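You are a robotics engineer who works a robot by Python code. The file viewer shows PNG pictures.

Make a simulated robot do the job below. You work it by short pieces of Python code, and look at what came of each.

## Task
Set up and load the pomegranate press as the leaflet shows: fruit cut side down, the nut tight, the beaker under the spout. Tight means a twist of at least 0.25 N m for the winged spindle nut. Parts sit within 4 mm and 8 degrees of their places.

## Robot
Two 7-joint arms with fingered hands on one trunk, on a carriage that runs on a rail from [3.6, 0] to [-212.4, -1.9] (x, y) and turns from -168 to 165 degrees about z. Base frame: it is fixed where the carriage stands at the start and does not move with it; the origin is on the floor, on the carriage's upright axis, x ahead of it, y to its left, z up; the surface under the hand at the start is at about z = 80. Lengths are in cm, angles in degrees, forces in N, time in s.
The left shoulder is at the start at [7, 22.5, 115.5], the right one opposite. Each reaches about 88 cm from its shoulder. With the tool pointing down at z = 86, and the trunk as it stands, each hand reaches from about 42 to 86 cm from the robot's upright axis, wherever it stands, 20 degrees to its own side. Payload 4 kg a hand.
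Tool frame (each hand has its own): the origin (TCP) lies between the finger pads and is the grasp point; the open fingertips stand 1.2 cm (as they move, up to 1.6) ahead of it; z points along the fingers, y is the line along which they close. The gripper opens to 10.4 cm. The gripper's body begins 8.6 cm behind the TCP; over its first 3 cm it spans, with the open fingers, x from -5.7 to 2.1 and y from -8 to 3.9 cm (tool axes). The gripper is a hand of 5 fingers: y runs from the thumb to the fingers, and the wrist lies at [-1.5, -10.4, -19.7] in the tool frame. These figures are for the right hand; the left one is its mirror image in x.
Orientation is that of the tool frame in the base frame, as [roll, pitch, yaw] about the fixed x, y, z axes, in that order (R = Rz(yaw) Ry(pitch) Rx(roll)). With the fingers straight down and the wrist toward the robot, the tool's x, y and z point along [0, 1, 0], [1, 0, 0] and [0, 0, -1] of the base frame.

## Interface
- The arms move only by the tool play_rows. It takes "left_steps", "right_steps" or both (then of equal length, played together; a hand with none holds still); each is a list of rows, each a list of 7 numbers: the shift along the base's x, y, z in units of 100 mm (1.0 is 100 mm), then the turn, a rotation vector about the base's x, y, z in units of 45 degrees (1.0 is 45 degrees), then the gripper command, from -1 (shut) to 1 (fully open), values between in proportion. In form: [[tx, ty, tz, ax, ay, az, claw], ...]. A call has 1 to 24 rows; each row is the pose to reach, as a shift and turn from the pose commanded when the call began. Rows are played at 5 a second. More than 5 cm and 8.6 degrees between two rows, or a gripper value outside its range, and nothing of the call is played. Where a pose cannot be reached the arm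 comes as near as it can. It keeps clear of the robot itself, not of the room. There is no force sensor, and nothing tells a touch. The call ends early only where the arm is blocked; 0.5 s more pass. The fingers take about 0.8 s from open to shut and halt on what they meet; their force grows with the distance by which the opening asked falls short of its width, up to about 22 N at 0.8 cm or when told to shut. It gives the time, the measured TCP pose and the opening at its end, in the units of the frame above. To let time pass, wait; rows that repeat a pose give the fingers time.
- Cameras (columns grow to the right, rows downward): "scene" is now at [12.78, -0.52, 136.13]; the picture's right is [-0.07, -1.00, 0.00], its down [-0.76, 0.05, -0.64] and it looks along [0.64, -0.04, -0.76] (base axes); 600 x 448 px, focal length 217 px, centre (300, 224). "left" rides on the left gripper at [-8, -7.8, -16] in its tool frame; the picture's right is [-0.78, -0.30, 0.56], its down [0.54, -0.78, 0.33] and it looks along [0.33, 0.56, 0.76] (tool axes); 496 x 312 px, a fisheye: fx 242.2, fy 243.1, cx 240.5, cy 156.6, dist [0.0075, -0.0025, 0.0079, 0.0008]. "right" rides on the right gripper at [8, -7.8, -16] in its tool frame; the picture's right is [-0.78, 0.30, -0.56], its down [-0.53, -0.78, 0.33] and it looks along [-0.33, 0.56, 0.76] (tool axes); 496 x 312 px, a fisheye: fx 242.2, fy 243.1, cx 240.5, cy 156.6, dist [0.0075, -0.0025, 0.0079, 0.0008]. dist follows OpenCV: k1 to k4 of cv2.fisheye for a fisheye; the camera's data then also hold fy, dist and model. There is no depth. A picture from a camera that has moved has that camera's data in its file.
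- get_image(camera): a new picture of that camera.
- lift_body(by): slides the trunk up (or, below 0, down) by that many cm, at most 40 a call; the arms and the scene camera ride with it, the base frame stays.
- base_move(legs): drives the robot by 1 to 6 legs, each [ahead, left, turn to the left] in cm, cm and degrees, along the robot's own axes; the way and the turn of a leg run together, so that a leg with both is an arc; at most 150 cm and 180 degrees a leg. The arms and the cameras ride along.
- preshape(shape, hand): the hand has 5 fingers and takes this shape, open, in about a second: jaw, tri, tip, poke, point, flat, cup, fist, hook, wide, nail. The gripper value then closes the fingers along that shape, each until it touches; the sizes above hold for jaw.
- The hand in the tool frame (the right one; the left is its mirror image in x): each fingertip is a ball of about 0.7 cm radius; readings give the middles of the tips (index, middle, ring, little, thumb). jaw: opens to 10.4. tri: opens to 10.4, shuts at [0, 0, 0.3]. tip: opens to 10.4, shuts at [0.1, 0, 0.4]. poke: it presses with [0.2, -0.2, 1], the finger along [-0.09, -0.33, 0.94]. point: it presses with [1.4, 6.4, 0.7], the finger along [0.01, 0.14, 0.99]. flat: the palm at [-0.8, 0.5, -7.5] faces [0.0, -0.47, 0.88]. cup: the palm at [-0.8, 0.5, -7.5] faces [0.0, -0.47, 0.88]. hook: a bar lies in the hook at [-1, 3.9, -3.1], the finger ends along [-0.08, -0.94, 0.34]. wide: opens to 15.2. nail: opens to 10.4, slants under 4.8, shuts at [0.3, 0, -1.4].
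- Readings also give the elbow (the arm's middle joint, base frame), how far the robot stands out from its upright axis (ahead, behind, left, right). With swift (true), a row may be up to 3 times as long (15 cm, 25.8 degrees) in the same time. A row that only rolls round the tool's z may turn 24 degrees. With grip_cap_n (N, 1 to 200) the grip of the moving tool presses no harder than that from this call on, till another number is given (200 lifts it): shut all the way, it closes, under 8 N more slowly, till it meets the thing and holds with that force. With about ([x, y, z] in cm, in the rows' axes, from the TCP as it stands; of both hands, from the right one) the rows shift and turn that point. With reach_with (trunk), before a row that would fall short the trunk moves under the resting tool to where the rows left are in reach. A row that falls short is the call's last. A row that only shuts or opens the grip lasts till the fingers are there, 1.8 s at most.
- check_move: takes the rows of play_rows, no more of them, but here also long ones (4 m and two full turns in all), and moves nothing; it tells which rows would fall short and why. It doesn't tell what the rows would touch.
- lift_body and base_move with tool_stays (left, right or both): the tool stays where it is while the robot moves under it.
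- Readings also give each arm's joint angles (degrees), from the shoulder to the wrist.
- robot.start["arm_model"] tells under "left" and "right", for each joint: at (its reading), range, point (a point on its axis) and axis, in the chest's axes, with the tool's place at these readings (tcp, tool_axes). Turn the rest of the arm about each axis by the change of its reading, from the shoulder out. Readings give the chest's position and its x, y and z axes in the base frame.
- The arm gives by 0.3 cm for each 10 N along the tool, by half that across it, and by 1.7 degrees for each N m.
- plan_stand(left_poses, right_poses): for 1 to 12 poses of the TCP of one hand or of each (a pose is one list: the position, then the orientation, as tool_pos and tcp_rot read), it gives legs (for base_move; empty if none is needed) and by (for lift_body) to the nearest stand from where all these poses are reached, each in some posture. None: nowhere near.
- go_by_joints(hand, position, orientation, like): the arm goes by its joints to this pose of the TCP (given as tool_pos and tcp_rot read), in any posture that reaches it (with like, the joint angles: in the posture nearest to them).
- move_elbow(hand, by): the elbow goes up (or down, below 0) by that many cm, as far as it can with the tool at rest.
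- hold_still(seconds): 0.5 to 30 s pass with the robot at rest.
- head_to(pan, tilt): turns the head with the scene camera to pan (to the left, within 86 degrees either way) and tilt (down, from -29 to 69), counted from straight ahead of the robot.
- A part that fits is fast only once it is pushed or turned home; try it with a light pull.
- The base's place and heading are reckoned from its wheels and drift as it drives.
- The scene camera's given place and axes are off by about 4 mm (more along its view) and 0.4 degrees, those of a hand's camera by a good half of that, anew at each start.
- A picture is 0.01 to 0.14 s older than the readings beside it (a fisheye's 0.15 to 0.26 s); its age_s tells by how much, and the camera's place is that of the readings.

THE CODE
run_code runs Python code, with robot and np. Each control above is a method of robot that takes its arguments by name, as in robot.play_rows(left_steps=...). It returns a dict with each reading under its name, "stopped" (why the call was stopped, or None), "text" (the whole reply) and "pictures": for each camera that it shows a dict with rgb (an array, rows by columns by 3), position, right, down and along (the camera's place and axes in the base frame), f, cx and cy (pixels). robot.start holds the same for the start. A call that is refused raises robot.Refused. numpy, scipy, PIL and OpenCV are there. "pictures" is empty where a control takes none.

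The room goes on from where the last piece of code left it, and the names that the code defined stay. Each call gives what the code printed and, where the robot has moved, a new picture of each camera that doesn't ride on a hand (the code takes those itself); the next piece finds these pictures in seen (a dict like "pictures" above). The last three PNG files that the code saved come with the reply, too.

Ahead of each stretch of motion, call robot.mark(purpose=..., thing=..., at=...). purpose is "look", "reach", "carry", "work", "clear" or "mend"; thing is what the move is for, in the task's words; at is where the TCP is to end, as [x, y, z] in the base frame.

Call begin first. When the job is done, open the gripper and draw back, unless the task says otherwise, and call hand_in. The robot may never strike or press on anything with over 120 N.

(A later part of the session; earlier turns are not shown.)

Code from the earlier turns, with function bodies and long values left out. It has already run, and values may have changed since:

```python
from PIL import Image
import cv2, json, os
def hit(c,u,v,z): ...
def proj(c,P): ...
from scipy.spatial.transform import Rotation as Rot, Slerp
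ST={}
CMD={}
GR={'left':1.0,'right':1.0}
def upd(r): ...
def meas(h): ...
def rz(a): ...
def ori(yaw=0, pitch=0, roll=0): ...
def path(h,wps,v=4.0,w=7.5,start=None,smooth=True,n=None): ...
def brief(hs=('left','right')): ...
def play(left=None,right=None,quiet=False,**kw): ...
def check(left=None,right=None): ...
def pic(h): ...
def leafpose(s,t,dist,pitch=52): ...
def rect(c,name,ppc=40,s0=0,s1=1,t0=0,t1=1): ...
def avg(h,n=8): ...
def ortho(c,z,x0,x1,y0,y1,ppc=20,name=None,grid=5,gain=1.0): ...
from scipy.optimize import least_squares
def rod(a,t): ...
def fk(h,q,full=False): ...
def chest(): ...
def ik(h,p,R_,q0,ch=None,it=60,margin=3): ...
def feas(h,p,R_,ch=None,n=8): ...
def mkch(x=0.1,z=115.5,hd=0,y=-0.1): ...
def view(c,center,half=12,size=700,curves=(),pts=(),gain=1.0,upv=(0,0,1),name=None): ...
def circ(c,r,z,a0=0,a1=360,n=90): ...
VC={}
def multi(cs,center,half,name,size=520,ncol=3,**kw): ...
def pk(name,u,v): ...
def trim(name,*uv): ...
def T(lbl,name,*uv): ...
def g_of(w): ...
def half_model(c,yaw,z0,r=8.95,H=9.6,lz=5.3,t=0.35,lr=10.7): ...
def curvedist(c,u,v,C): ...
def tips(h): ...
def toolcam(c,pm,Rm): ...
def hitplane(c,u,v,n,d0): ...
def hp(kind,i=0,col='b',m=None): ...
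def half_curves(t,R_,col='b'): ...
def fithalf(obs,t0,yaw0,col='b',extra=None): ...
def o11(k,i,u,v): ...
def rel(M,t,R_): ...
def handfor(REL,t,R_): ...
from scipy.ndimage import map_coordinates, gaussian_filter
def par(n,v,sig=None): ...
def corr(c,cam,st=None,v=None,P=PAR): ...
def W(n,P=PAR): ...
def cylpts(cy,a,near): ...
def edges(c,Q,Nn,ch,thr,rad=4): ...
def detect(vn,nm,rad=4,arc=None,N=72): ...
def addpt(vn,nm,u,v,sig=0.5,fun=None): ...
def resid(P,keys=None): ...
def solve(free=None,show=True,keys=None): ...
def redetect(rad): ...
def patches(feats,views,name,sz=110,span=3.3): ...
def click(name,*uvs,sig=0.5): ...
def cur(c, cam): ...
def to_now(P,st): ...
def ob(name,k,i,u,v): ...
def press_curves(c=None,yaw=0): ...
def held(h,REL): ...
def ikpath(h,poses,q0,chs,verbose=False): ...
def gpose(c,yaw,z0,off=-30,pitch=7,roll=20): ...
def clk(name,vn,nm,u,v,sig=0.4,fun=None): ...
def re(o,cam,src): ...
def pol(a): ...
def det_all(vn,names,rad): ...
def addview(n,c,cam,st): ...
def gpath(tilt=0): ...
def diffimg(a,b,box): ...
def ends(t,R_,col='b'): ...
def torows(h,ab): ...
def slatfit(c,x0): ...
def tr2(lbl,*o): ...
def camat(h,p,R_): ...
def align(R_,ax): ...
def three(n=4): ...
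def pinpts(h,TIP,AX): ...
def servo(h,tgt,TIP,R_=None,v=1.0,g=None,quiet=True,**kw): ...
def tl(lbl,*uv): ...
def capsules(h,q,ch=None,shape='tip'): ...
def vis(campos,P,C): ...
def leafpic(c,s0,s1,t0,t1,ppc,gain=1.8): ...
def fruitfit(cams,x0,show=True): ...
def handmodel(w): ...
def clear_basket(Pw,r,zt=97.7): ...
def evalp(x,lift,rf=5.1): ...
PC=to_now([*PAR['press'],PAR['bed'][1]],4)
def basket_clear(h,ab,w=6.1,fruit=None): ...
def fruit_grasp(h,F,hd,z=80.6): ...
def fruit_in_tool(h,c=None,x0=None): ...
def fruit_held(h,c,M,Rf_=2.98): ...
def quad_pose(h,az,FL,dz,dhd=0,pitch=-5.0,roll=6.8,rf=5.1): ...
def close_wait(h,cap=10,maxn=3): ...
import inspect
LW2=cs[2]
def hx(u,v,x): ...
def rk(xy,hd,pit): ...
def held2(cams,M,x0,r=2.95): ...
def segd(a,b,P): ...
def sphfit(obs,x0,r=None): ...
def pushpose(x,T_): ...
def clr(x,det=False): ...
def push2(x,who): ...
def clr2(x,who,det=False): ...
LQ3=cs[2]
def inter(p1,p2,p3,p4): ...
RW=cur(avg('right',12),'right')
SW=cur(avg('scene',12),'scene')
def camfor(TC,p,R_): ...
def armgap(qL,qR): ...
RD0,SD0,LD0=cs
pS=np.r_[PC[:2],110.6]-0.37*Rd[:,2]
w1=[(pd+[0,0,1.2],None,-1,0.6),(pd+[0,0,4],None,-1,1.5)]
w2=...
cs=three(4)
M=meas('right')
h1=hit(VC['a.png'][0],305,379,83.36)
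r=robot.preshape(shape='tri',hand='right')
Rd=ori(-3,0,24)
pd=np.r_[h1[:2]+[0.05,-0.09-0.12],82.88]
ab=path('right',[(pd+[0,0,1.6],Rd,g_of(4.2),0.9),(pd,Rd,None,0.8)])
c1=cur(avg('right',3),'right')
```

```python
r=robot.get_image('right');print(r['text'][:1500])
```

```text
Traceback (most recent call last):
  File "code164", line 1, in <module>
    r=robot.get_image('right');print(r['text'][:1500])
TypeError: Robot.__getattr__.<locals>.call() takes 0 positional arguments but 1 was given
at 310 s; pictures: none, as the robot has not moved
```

```python
r=robot.get_image(camera='right');print(r['text'][:1500]);print(r.keys())
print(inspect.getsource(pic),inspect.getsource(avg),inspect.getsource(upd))
```

```text
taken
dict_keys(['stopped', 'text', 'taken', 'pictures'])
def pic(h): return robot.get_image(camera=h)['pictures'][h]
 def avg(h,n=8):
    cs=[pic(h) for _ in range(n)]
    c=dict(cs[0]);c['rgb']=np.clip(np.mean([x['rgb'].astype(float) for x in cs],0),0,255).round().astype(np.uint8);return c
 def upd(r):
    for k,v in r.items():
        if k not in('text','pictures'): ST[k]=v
at 310 s; pictures: none, as the robot has not moved
```

```python
close_wait('right',10)
M=meas('right');print(tips('right'));print((tips('right')-M[0])@M[1])
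c1=cur(avg('right',3),'right')
robot.mark(purpose='carry',thing='wooden pressing disc',at=[59.0,2.2,95.0])
play(right=path('right',[(pd+[0,0,0.8],None,-1,0.4),(pd+[0,0,2.0],None,-1,0.8)]))
M=meas('right');print(tips('right'));print((tips('right')-M[0])@M[1])
cs=three(4)
multi([c1,cs[0],cs[1]],M[0]-[0,0,1.5],10,'a.png',size=600,curves=[circ(M[0]+[0.0,0.15,0],8.15,M[0][2]-1.6)],gain=1.2)
```

```text
TEXT: ["right joints allow a turn about the tool's z of: [130.0, -10.0]"]
t 312.3 w 1.68
TEXT: ["right joints allow a turn about the tool's z of: [130.0, -10.0]"]
t 313.0 w 1.68
[[ 70.68 -18.25  82.89]
 [ 70.68 -19.96  82.22]
 [ 68.09 -24.07  87.76]
 [ 67.92 -25.42  87.86]
 [ 67.48 -18.97  82.56]]
[[ 0.93  1.72  0.39]
 [-0.9   1.8   0.31]
 [-2.51 -0.53 -6.49]
 [-3.71 -0.63 -7.13]
 [ 0.   -1.44  0.32]]
TEXT: ["right joints allow a turn about the tool's z of: [130.0, -20.0]"]
right t 314.3 pos [ 68.72 -19.18  84.81] err [-0.01  0.09 -0.07] rot err 0.1 w 1.77 J [68.6, 48.6, -82.2, 88.9, -119.5, 40.3, -120.8] elb [32.34, -46.9, 107.41]
[[ 70.51 -18.39  84.8 ]
 [ 70.28 -19.89  84.22]
 [ 68.04 -24.18  89.82]
 [ 67.76 -25.42  89.83]
 [ 67.29 -19.02  84.52]]
[[ 0.8   1.75  0.37]
 [-0.81  1.59  0.29]
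 [-2.57 -0.42 -6.62]
 [-3.71 -0.63 -7.13]
 [-0.04 -1.44  0.3 ]]
at 314 s; pictures: scene, a.png
```

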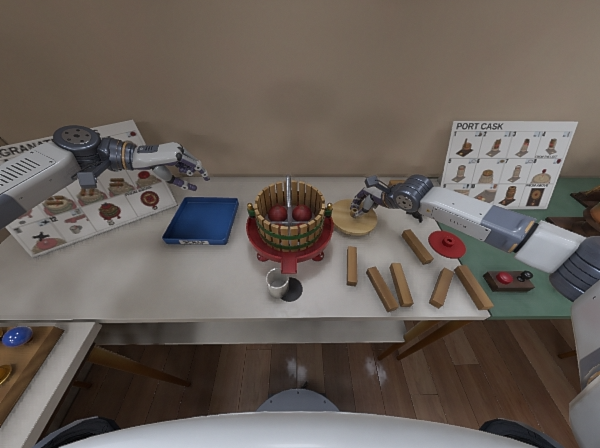

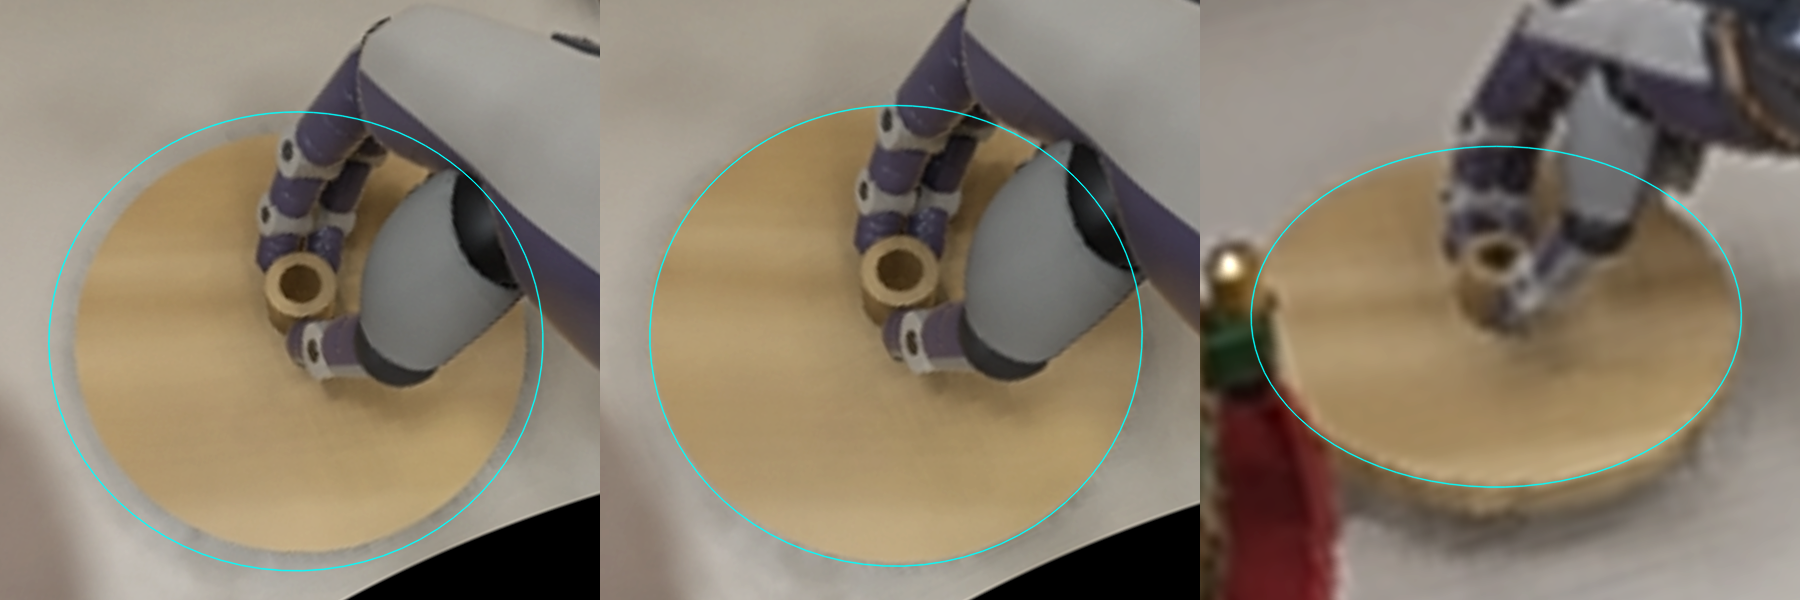

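```python
pS=np.r_[PC[:2]+[-0.1,-0.2],110.7]
w2=[(np.r_[68.5,-19.3,88],Rd,-1,1.8),(np.r_[68.3,-19.3,97],Rd,-1,3),(np.r_[66,-14,108.5],Rd,-1,3),(np.r_[63,-7,111.6],Rd,-1,2.6),(pS+[0.8,-1.8,0.5],Rd,-1,2.2),(pS,Rd,-1,1.0)]
ab=path('right',w2)
r=check(right=ab)
if 'every row is in reach' in r['text']:
    play(right=ab)
cs=three(8);M=meas('right');print(tips('right'))
multi(cs,M[0]-[0,0,2],10,'a.png',size=620,curves=[circ(M[0]+[0.1,0.15,0],8.15,M[0][2]-1.6)],gain=1.2,pts=[np.r_[PC[:2],106.15]])
```

```text
18 rows: every row is in reach
right fingertips at the last pose, as now bent (base frame): [[60.6, 3.0, 110.6], [60.5, 1.4, 110.0], [58.2, -2.8, 115.7], [58.0, -4.1, 115.6], [57.4, 2.4, 110.4]]
TEXT: ["right joints allow a turn about the tool's z of: [330.0, -60.0]"]
right t 318.5 pos [ 59.01   2.11 110.64] err [ 0.1  -0.01 -0.06] rot err 0.1 w 1.66 J [96.9, 27.9, -77.3, 106.3, -114.2, 77.6, -89.3] elb [40.72, -36.94, 120.0]
[[ 60.79   3.01 110.68]
 [ 60.57   1.4  110.05]
 [ 58.33  -2.89 115.65]
 [ 58.05  -4.13 115.66]
 [ 57.64   2.38 110.37]]
at 318 s; pictures: scene, a.png
```

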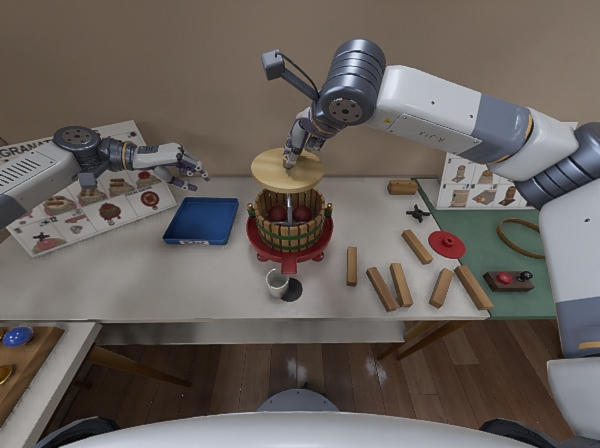

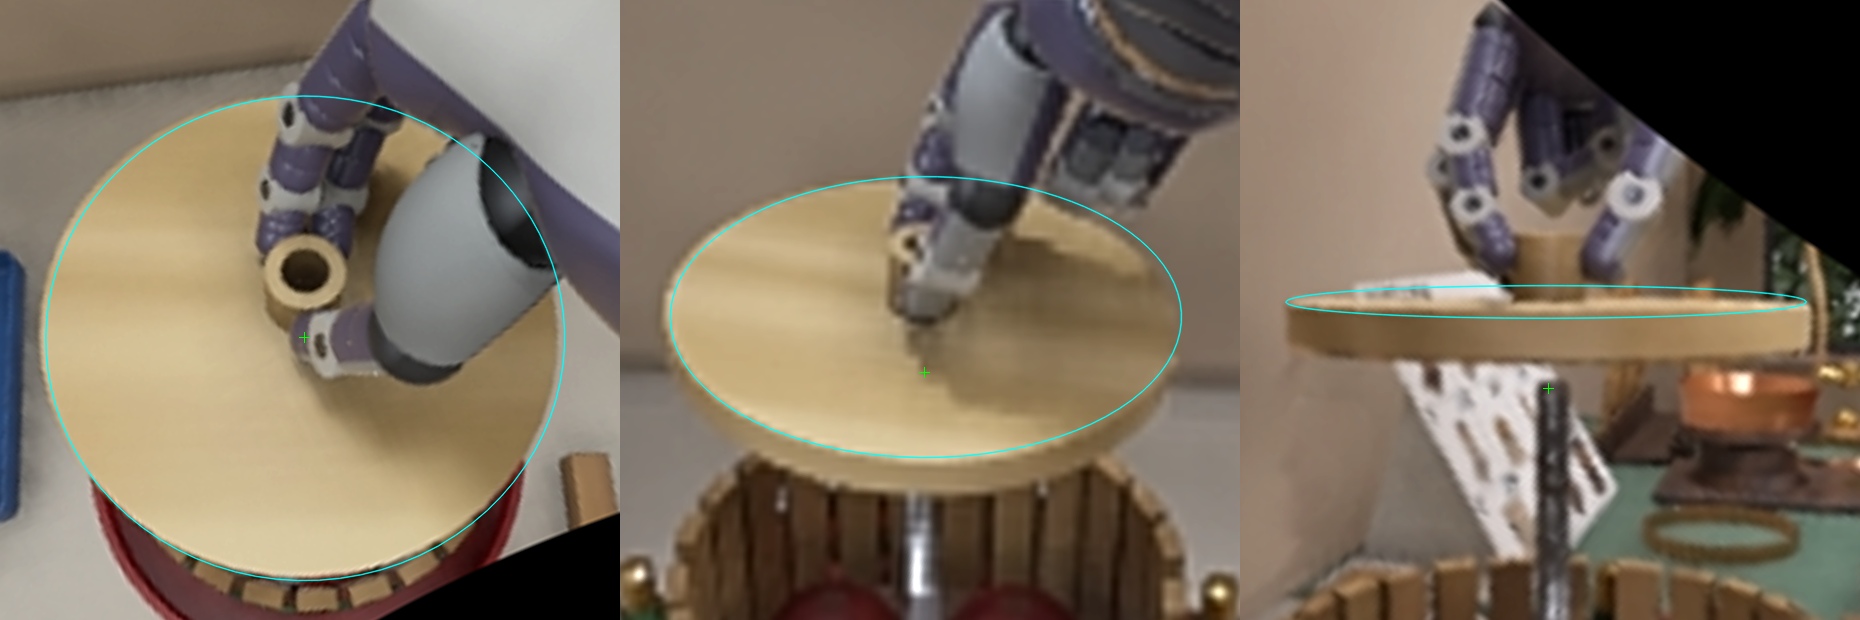

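```python
def edgeabs(c,Q,Nn,rad=3,thr=4):
    s=np.arange(-rad,rad+.01,.25);X=Q[:,None,:]+s[None,:,None]*Nn[:,None,:]
    G=0
    for k in range(3):
        pr=map_coordinates(c['rgb'][...,k].astype(float),[X[...,1],X[...,0]],order=3,mode='nearest')
        G=G+(np.gradient(gaussian_filter(pr,[0,1.5]),axis=1)*4)**2
    g=np.sqrt(G);i=g.argmax(1);ok=(i>1)&(i<len(s)-2)&(g.max(1)>thr)
    H_,W_=c['rgb'].shape[:2];ok&=(Q[:,0]>4)&(Q[:,0]<W_-5)&(Q[:,1]>4)&(Q[:,1]<H_-5)
    i=np.clip(i,1,len(s)-2);k=np.arange(len(Q));den=g[k,i-1]-2*g[k,i]+g[k,i+1]
    off=s[i]+.25*np.clip(0.5*(g[k,i-1]-g[k,i+1])/np.where(np.abs(den)<1e-9,-1,den),-1,1)
    return Q+off[:,None]*Nn,ok
def curvefit(model,x0,rads=(4,2.5,1.5),prior=None,thr=8,fs=0.3):
    """model(x)-> list of (cam,P,T): points and tangents"""
    x=np.array(x0,float)
    for rad in rads:
        obs=[]
        for c,P,T_ in model(x):
            Q=proj(c,P);D=proj(c,P+0.05*T_)-Q;D/=np.linalg.norm(D,axis=1)[:,None]+1e-12;Nn=np.c_[D[:,1],-D[:,0]]
            q,ok=edgeabs(c,Q,Nn,rad,thr);obs.append((q,Nn,ok))
        f=lambda x:np.concatenate([(((proj(c,P)-q)*Nn).sum(1))[ok] for (c,P,T_),(q,Nn,ok) in zip(model(x),obs)]+([prior(x)] if prior else []))
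        s=least_squares(f,x,loss='cauchy',f_scale=fs);x=s.x
    return x,float(np.median(np.abs(s.fun))),len(s.fun)
def ring(C,Rm,r,h,a):
    a=np.radians(a);P=C+np.c_[r*np.cos(a),r*np.sin(a),np.full(len(a),h)]@Rm.T;return P,np.c_[-np.sin(a),np.cos(a),0*a]@Rm.T
def discmodel(x,cams,RD=8.17,TH=1.4,HH=2.1):
    C=x[:3];Rm=Rot.from_rotvec([x[3],x[4],0]).as_matrix();out=[]
    for c in cams:
        v=Rm.T@(c['position']-C);az=np.degrees(np.arctan2(v[1],v[0]));el=np.degrees(np.arctan2(v[2],np.hypot(*v[:2])))
        if el>15:
            out.append((c,*ring(C,Rm,RD,0,az+np.arange(85,276,5.))))
            if el<50:
                out.append((c,*ring(C,Rm,RD,0,az+np.arange(-60,61,5.))));out.append((c,*ring(C,Rm,RD,-TH,az+np.arange(-70,71,5.))))
            else:
                out.append((c,*ring(C,Rm,0.68,HH,np.arange(0,360,20.))))
        else:
            out.append((c,*ring(C,Rm,RD,-TH,az+np.arange(-70,71,5.))));out.append((c,*ring(C,Rm,RD,0,az+np.arange(-70,71,5.))))
            d=np.degrees(np.arccos(RD/np.hypot(*v[:2])))
            for s_ in(-1,1):
                P=np.vstack([ring(C,Rm,RD,-TH*k,np.array([az+s_*d]))[0] for k in np.linspace(.25,.75,8)]);out.append((c,P,np.tile(Rm[:,2],(8,1))))
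    return out
def spin_off(c,z0,z1):
    """lateral offset of the spindle in this camera (cm, along returned horizontal unit vector)"""
    v=np.r_[PC[:2]-c['position'][:2],0];v/=np.linalg.norm(v);e=np.array([-v[1],v[0],0]);zz=np.linspace(z0,z1,25)
    m=lambda x:[(c,np.r_[PC[:2],0]+e*(x[0]+s_*x[1])+zz[:,None]*[0,0,1],np.tile([0,0,1.],(25,1))) for s_ in(-1,1)]
    x,_,_=curvefit(m,[0,0.52],rads=(1.5,1.2));return x,e
x0=np.r_[M[0][:2]+[0.1,0.2],M[0][2]-1.6,0.03,0]
for nm,cams in(('all',cs),('scene+left',cs[1:])):
    x,e_,n_=curvefit(lambda x:discmodel(x,cams),x0);Rm=Rot.from_rotvec([x[3],x[4],0]).as_matrix()
    print(nm,x[:3],np.degrees(x[3:]),e_,n_,'bore bottom',x[:3]-1.4*Rm[:,2]-np.r_[PC[:2],106.15])
print('scene',spin_off(SD0,101,105.5),spin_off(cs[1],93,97),'left',spin_off(cs[2],101,105.5),spin_off(LD0,101,105.5))
xd=x
ims=[view(c,x[:3]-[0,0,1.5],9.5,620,curves=[P for c_,P,_ in discmodel(x,[c])])[0] for c in cs];Image.fromarray(np.hstack(ims)).save('a.png')
```

```text
all [ 59.25   2.32 108.92] [2.72 1.12] 0.3734229812767357 198 bore bottom [0.21 0.07 1.37]
scene+left [ 59.     2.37 109.  ] [2.2  1.16] 0.26847649887037 163 bore bottom [-0.05  0.1   1.45]
scene (array([-0.  ,  0.53]), array([-0.05,  1.  ,  0.  ])) (array([0.02, 0.58]), array([-0.05,  1.  ,  0.  ])) left (array([-0.12,  0.52]), array([0.97, 0.25, 0.  ])) (array([-0.09,  0.54]), array([0.97, 0.25, 0.  ]))
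at 318 s; pictures: a.png
```

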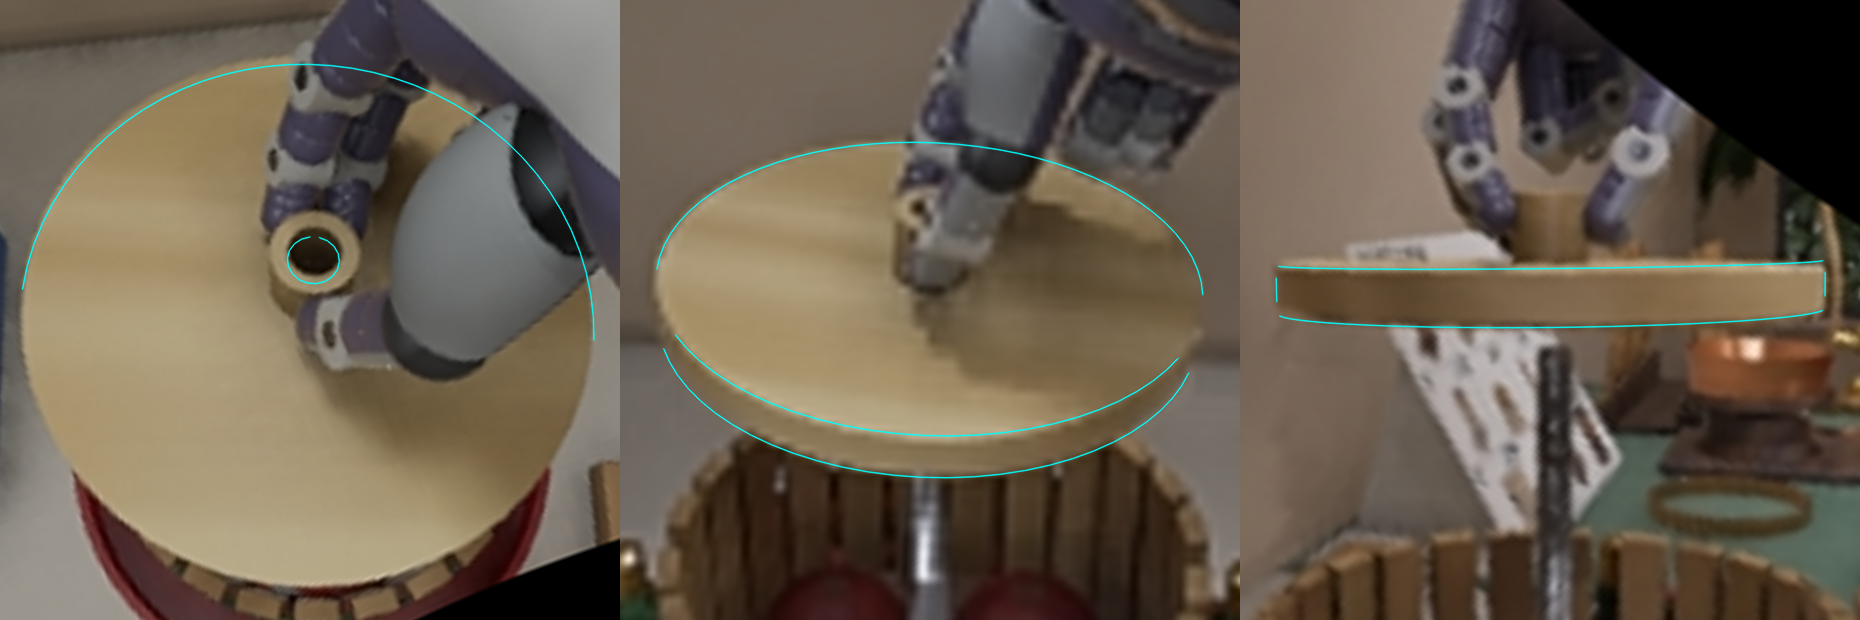

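```python
p0,R0_=CMD['right'];B=np.r_[PC[:2],106.15]+[-0.05,0.1,1.45]
dR=Rot.from_rotvec(np.radians([-1.5,-1.0,0])).as_matrix()
Rd2=dR@R0_;p1=B+dR@(p0-B)+[-0.05,-0.09,0]
ab=path('right',[(p1-[0,0,0.8],Rd2,-1,0.4),(p1-[0,0,2.2],Rd2,-1,0.35),(p1-[0,0,3.5],Rd2,-1,0.65)])
play(right=ab)
cs=three(6);M=meas('right');print(tips('right'))
x,e_,n_=curvefit(lambda x:discmodel(x,cs[1:]),np.r_[M[0][:2]+[0,0.25],M[0][2]-1.64,0.01,0]);Rm=Rot.from_rotvec([x[3],x[4],0]).as_matrix()
print(x[:3]-np.r_[PC[:2],0],np.degrees(x[3:]),e_,n_,'below TCP',M[0][2]-x[2])
multi(cs,M[0]-[0,0,1.5],9.5,'a.png',size=620)
```

```text
TEXT: ["right joints allow a turn about the tool's z of: [320.0, -60.0]"]
right t 320.7 pos [ 58.76   2.21 107.1 ] err [-0.05  0.1  -0.11] rot err 0.2 w 1.7 J [94.2, 28.2, -80.1, 108.8, -119.3, 76.3, -87.1] elb [40.93, -37.25, 118.79]
[[ 60.54   3.11 107.16]
 [ 60.33   1.49 106.55]
 [ 57.98  -2.67 112.21]
 [ 57.71  -3.91 112.24]
 [ 57.4    2.47 106.79]]
[ -0.18   0.   105.45] [ 0.29 -0.79] 0.2391759992718379 160 below TCP 1.652893679416465
at 321 s; pictures: scene, a.png
```

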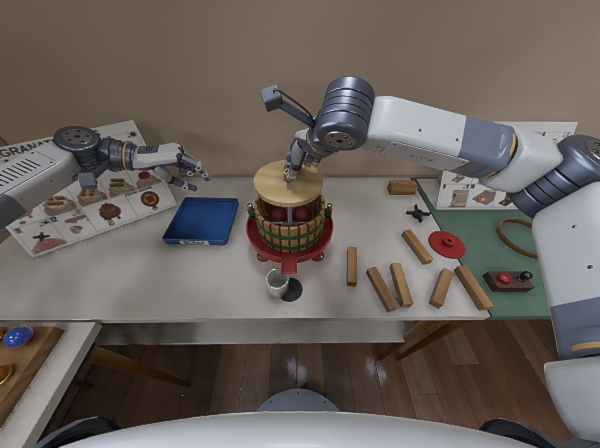

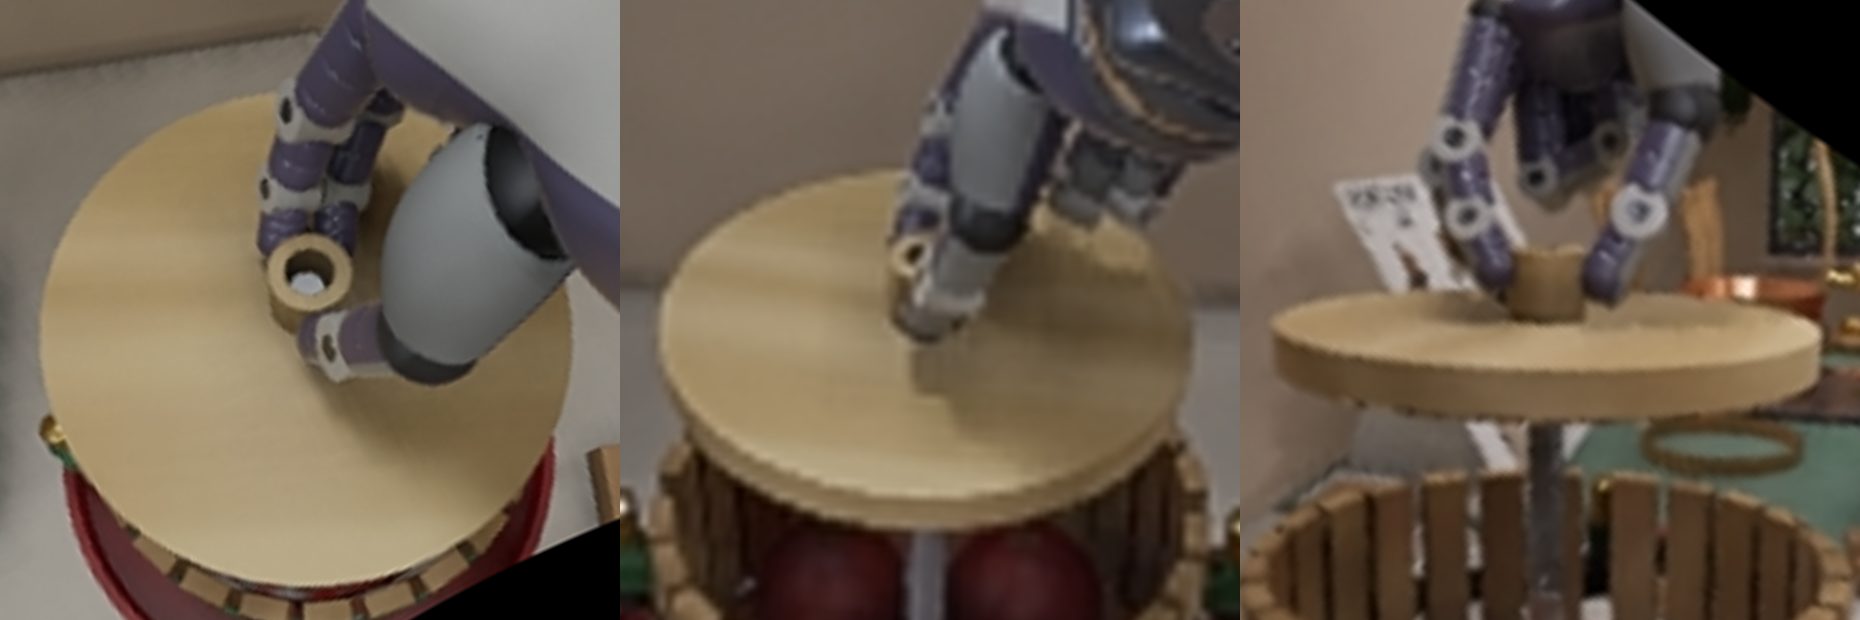

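```python
p2=p1+[0.05,-0.03,0]
ab=path('right',[(p2-[0,0,8.8],Rd2,-1,1.2),(p2-[0,0,10.5],Rd2,-1,0.6)])
play(right=ab)
cs=three(4);M=meas('right');print(tips('right'))
multi(cs,M[0]+[0,0,0],11,'a.png',size=620)
```

```text
TEXT: ["right joints allow a turn about the tool's z of: [290.0, -50.0]"]
right t 322.9 pos [ 58.83   2.22 100.19] err [-0.03  0.14 -0.02] rot err 0.2 w 1.7 J [87.5, 28.9, -84.6, 110.5, -128.1, 72.0, -83.9] elb [40.91, -37.68, 115.05]
[[ 60.61   3.12 100.24]
 [ 60.4    1.5   99.64]
 [ 58.08  -2.67 105.3 ]
 [ 57.81  -3.91 105.32]
 [ 57.47   2.48  99.89]]
at 323 s; pictures: scene, a.png
```

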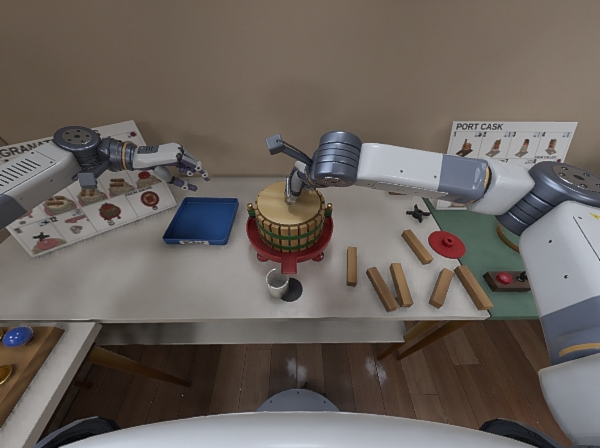

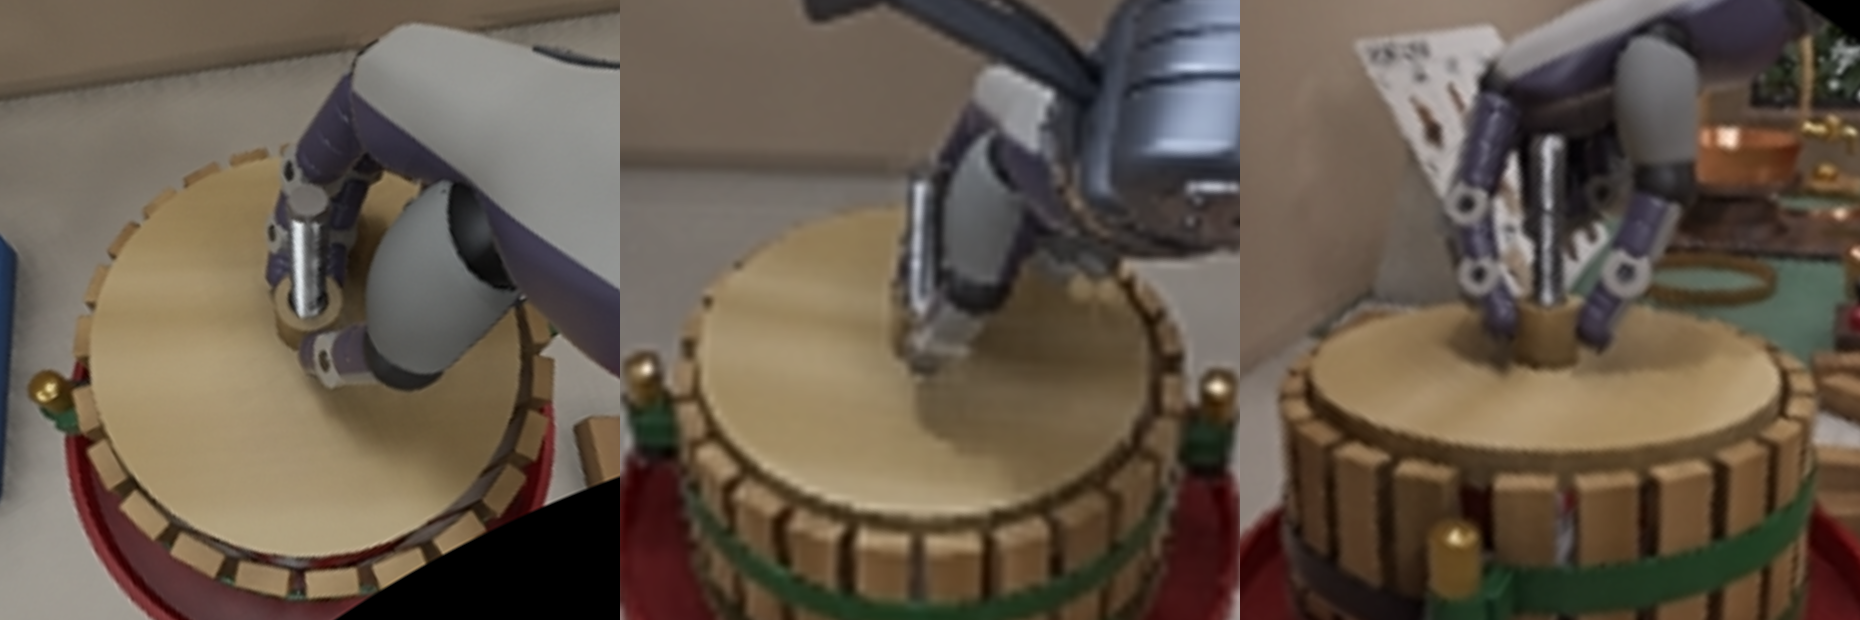

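```python
p3=p2-[0,0,15.5]
ab=path('right',[(p3+[0,0,1.0],Rd2,-1,1.0),(p3,Rd2,-1,0.35)])
play(right=ab)
cs=three(4);M=meas('right');print(tips('right'))
multi(cs,M[0]+[0,0,3],11,'a.png',size=620,pts=[np.r_[PC[:2],95.7]])
```

```text
TEXT: ["right joints allow a turn about the tool's z of: [290.0, -50.0]"]
right t 324.4 pos [58.88  2.23 95.35] err [0.02 0.15 0.14] rot err 0.1 w 1.71 J [82.8, 29.1, -87.6, 110.3, -134.6, 68.9, -82.0] elb [40.44, -37.71, 112.31]
[[ 60.66   3.13  95.4 ]
 [ 60.45   1.51  94.8 ]
 [ 58.12  -2.65 100.47]
 [ 57.85  -3.89 100.49]
 [ 57.52   2.49  95.05]]
at 324 s; pictures: scene, a.png
```

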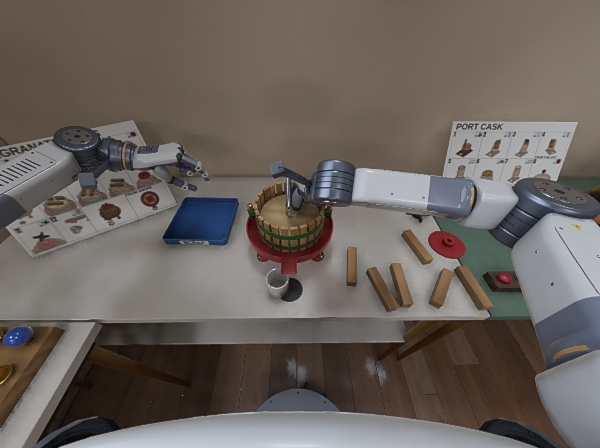

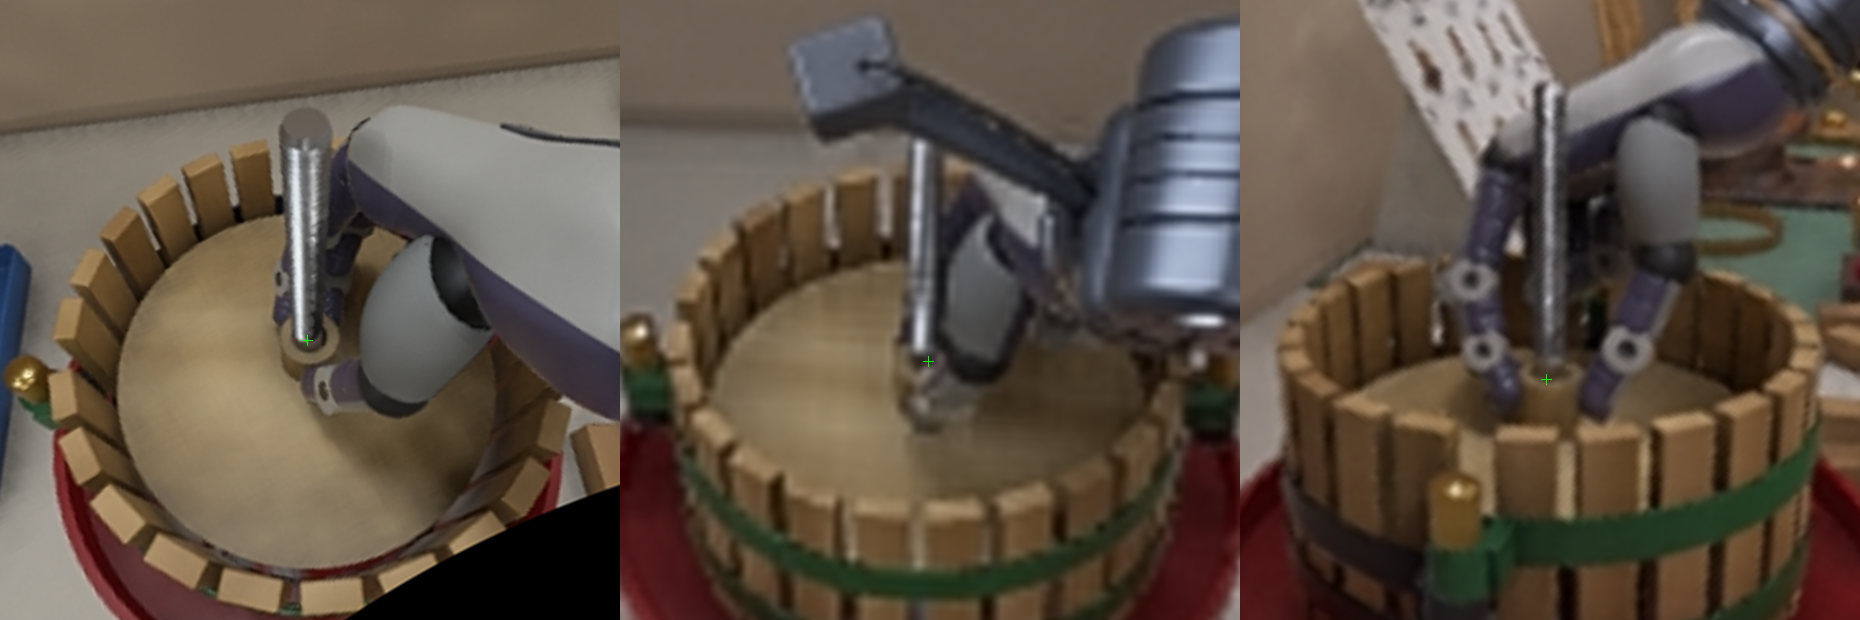

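```python
a=ortho(RW,82.3,34,66,-56,-8,ppc=19);b=ortho(SW,82.3,34,66,-56,-8,ppc=19)
Image.fromarray(np.hstack([a,b])).save('a.png')
multi([RW,SW,LQ3,LW2],[50.3,-15.6,81],8,'b.png',size=450,ncol=4,gain=1.2)
```

```text
at 324 s; pictures: a.png, b.png
```

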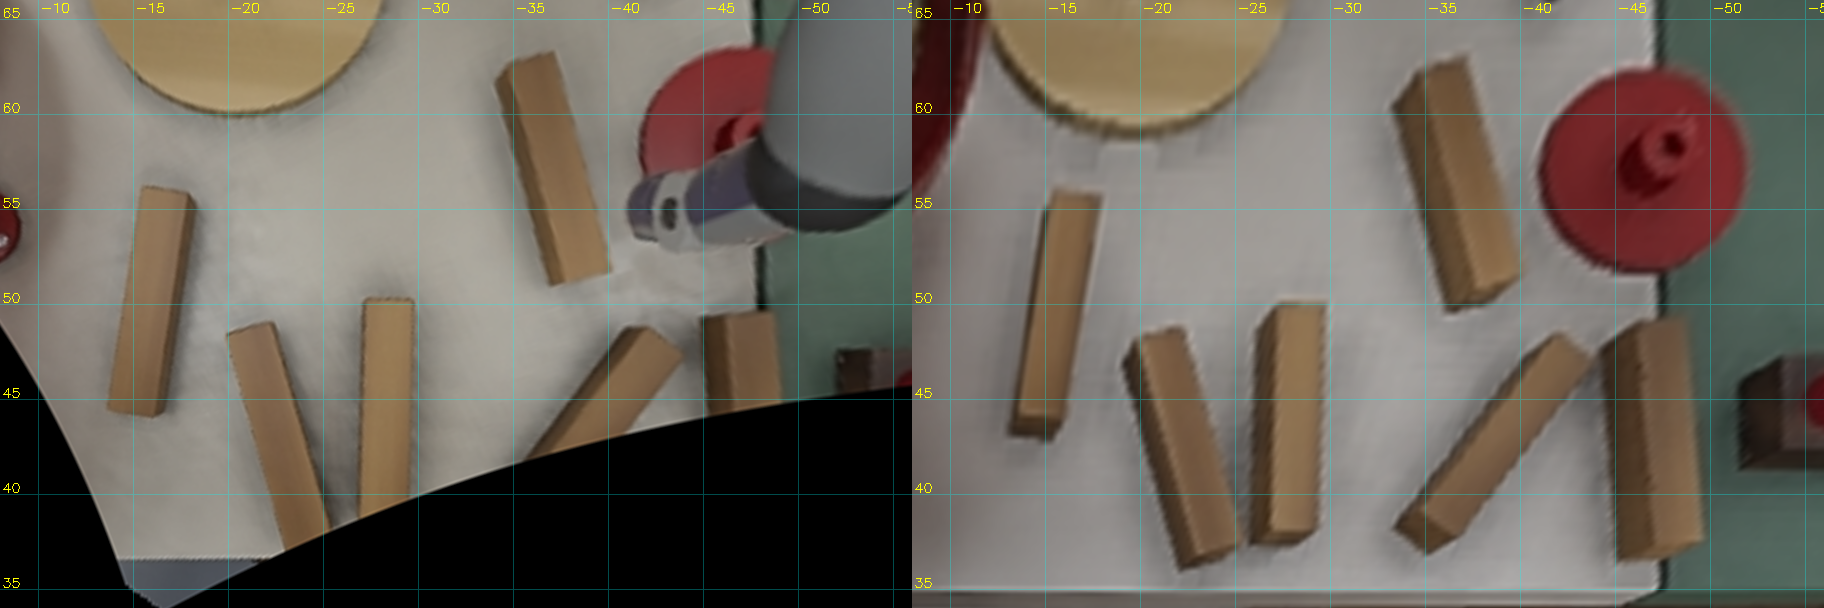

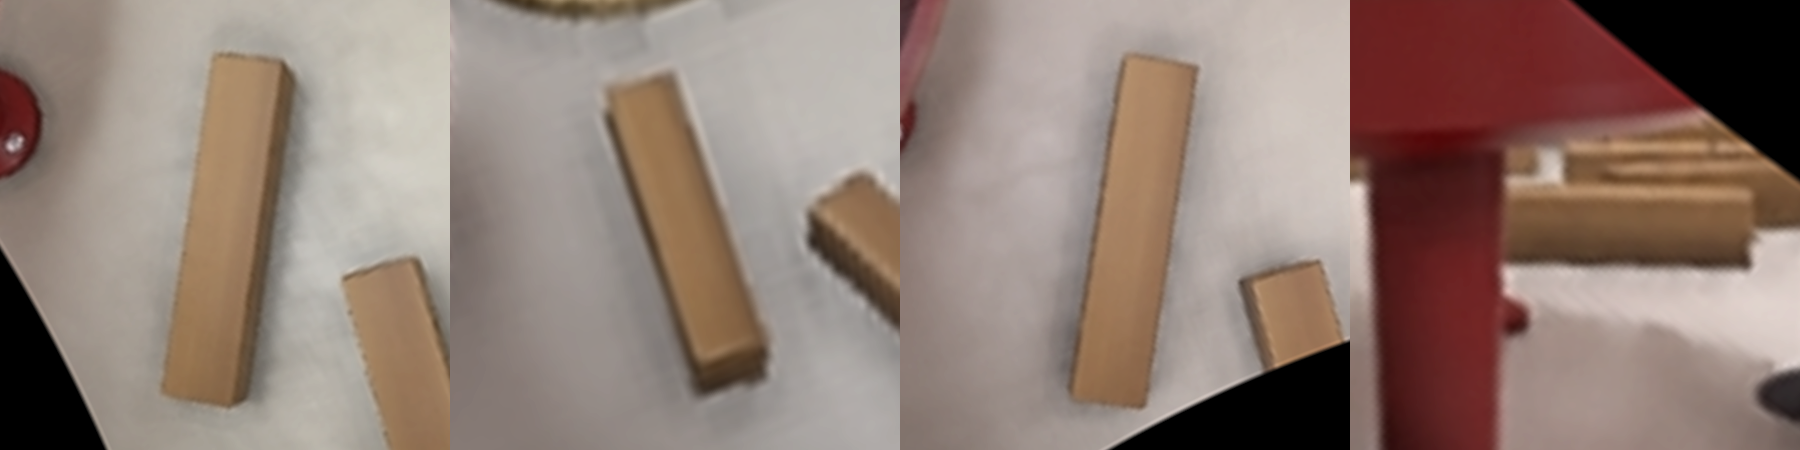

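```python
def boxedges(C,Rm,dims,c,n=(14,4,3),skip_bottom=False):
    """visible edges of a box (centre C); returns P,T"""
    hd=np.array(dims)/2;v=Rm.T@(c['position']-C);P=[];T_=[]
    for ax in range(3):
        i,j=[k for k in range(3) if k!=ax]
        for si in(-1,1):
            for sj in(-1,1):
                vi=si*v[i]-hd[i];vj=sj*v[j]-hd[j];D=np.linalg.norm(v)
                if vi<=0 and vj<=0: continue
                # skip edges of faces seen almost edge-on (keep the silhouette one)
                if vi>0 and vj>0 and min(vi,vj)/D<0.16: continue
                if skip_bottom and ((i==2 and si<0) or (j==2 and sj<0)): continue
                for s in np.linspace(-.8,.8,n[ax]) if ax==0 else np.linspace(-.55,.55,n[ax]):
                    p=np.zeros(3);p[ax]=s*hd[ax];p[i]=si*hd[i];p[j]=sj*hd[j];P.append(p);T_.append(np.eye(3)[ax])
    return np.array(P)/hd,np.array(T_)
def boxfit(cams,x0,z0=79.85,dims=None,rads=(3,2,1.5),show=True,mask=None,freez=False):
    """x: cx,cy,theta,(L,W,H)"""
    def unpack(x):
        d=np.array(dims if dims is not None else x[3:6]);zz=x[-1] if freez else z0
        return np.array([x[0],x[1],zz+d[2]/2]),rz(x[2]),d
    x0=list(x0[:3])+([] if dims is not None else list(x0[3:6]))+([z0] if freez else [])
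    C,Rm,d=unpack(x0);E=[boxedges(C,Rm,d,c) for c in cams]
    if mask:
        E=[(U[k],T_[k]) for (U,T_),c in zip(E,cams) for k in [mask(c,C+(U*d/2)@Rm.T)]]
    def model(x):
        C,Rm,d=unpack(x);return [(c,C+(U*d/2)@Rm.T,T_@Rm.T) for c,(U,T_) in zip(cams,E) if len(U)]
    x,e,n=curvefit(model,x0,rads,thr=6)
    if show: print('box',x,round(e,2),n)
    return x,model
B0=[(50.1,-15.7,-9),(43.0,-22.8,17),(44.1,-28.4,-1),(57.2,-37.6,15),(43.1,-39,-37),(43.3,-48.0,4)]
BL=[];cvs=[]
for i,b in enumerate(B0):
    x,m=boxfit([RW,SW]+([LQ3] if i<1 else []),list(b)+[12,2.6,2.4]);BL.append(x);cvs+= [m(x)]
def dots(c,center,half,size,Ps,gain=1.0,col=(0,255,255)):
    im,vc=view(c,center,half,size,gain=gain)
    for P in Ps:
        for q in proj(vc,P): cv2.circle(im,(int(q[0]*16),int(q[1]*16)),20,col,-1,cv2.LINE_AA,4)
    return im
Image.fromarray(np.hstack([dots(c,[48,-32,81],21,900,[m[k][1] for m in cvs]) for k,c in enumerate((RW,SW))])).save('a.png')
```

```text
box [ 50.1  -15.8   -8.96  12.01   2.57   2.62] 0.18 144
box [ 42.95 -22.6   15.84  12.14   2.46   2.4 ] 0.18 98
box [ 44.3  -28.54  -1.7   12.17   2.49   2.07] 0.18 96
box [ 57.16 -37.54  14.92  12.06   2.64   2.29] 0.16 119
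box [ 43.25 -39.44 -37.44  12.15   2.57   2.39] 0.23 93
box [ 43.47 -47.98   4.35  12.19   2.6    2.36] 0.12 84
at 324 s; pictures: a.png
```

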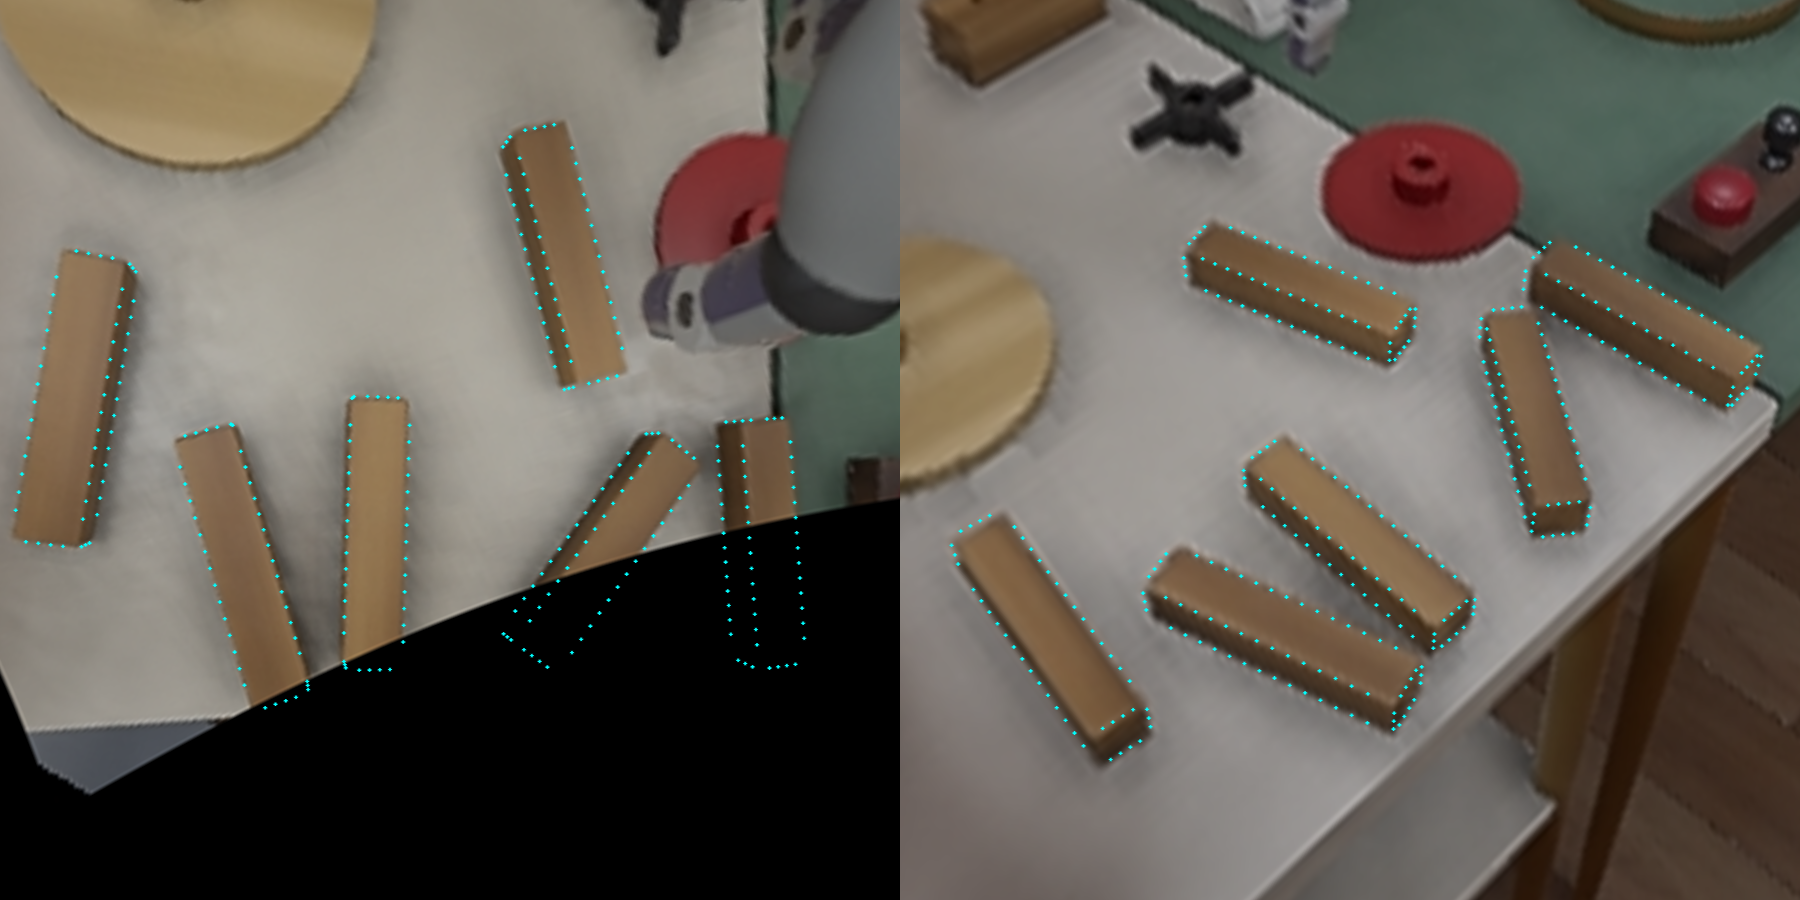

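```python
cs=three(8);M=meas('right');CT=cs;MT=M
def trimodel(w):
    ty=w/2+0.75
    seg=[([0.8,1.8,-7.9],[0.8,2.2+0.55*ty,-3.7],1.05,.9),([0.8,2.2+0.55*ty,-3.7],[0.8,1.15+0.88*ty,-1.4],.9,.8),([0.8,1.15+0.88*ty,-1.4],[0.8,ty,.4],.8,.7),
     ([0,-ty+.1,.3],[0,-1.4-0.78*ty,-2.1],.75,.95),([0,-1.4-0.78*ty,-2.1],[-.1,-3.4-0.35*ty,-4.9],.95,1.15),([-.1,-3.4-0.35*ty,-4.9],[-.1,-3.8-0.15*ty,-7.2],1.15,1.5),([-.1,-3.8-0.15*ty,-7.2],[-.3,-4.2,-10.5],1.5,1.5),
     ([-1,2.3,-7.9],[-0.9,3.0+0.5*ty,-3.3],1.05,.9),([-0.9,3.0+0.5*ty,-3.3],[-0.85,1.45+0.85*ty,-1.1],.9,.8),([-0.85,1.45+0.85*ty,-1.1],[-0.85,ty,.35],.8,.7),
     ([-2.9,1.8,-8.3],[-2.8,1.3,-3.6],1.05,.9),([-2.8,1.3,-3.6],[-2.6,-1.0,-4.6],.9,.8),([-4.75,.6,-8.9],[-4.3,1.0,-4.6],1.05,.85),([-4.3,1.0,-4.6],[-3.9,-.9,-5.3],.85,.75),
     ([-4.7,.6,-9.3],[-4.2,-3.3,-12.3],1.1,1.1),([-1.5,-4.7,-12.2],[-1.5,-7,-15],3.6,3.8),([0.6,1.6,-8.8],[0,-3,-11.5],1.5,1.7),([-1.5,-10.4,-19.7],[-1.5,-10.4,-19.7],5.5,5.5),([8,-7.8,-17],[8,-7.8,-17],2.6,2.6),([8,-7.8,-17],[2,-9,-17.5],1.2,1.2)]
    P=[];r=[];nm=[]
    for i,(a,b,ra,rb) in enumerate(seg):
        for s in np.linspace(0,1,5): P.append(np.array(a)*(1-s)+np.array(b)*s);r.append(ra*(1-s)+rb*s);nm.append(i)
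    return np.array(P),np.array(r),np.array(nm)
def drawmodel(c,M,mod,center,half,size,gain=1.3):
    im,vc=view(c,center,half,size,gain=gain);P,r,nm=mod;Pw=M[0]+P@M[1].T
    for i,(p,rr) in enumerate(zip(Pw,r)):
        if i%5 not in (0,4): continue
        q=proj(vc,p)[0];rad=rr*vc['f']/np.linalg.norm(p-vc['position'])
        cv2.circle(im,(int(q[0]*16),int(q[1]*16)),int(rad*16),(0,255,255),1,cv2.LINE_AA,4)
    return im
Image.fromarray(np.hstack([drawmodel(c,M,trimodel(1.7),M[0]+[-1,-2,6],10,900) for c in (cs[2],cs[1])])).save('a.png')
```

```text
at 324 s; pictures: a.png
```

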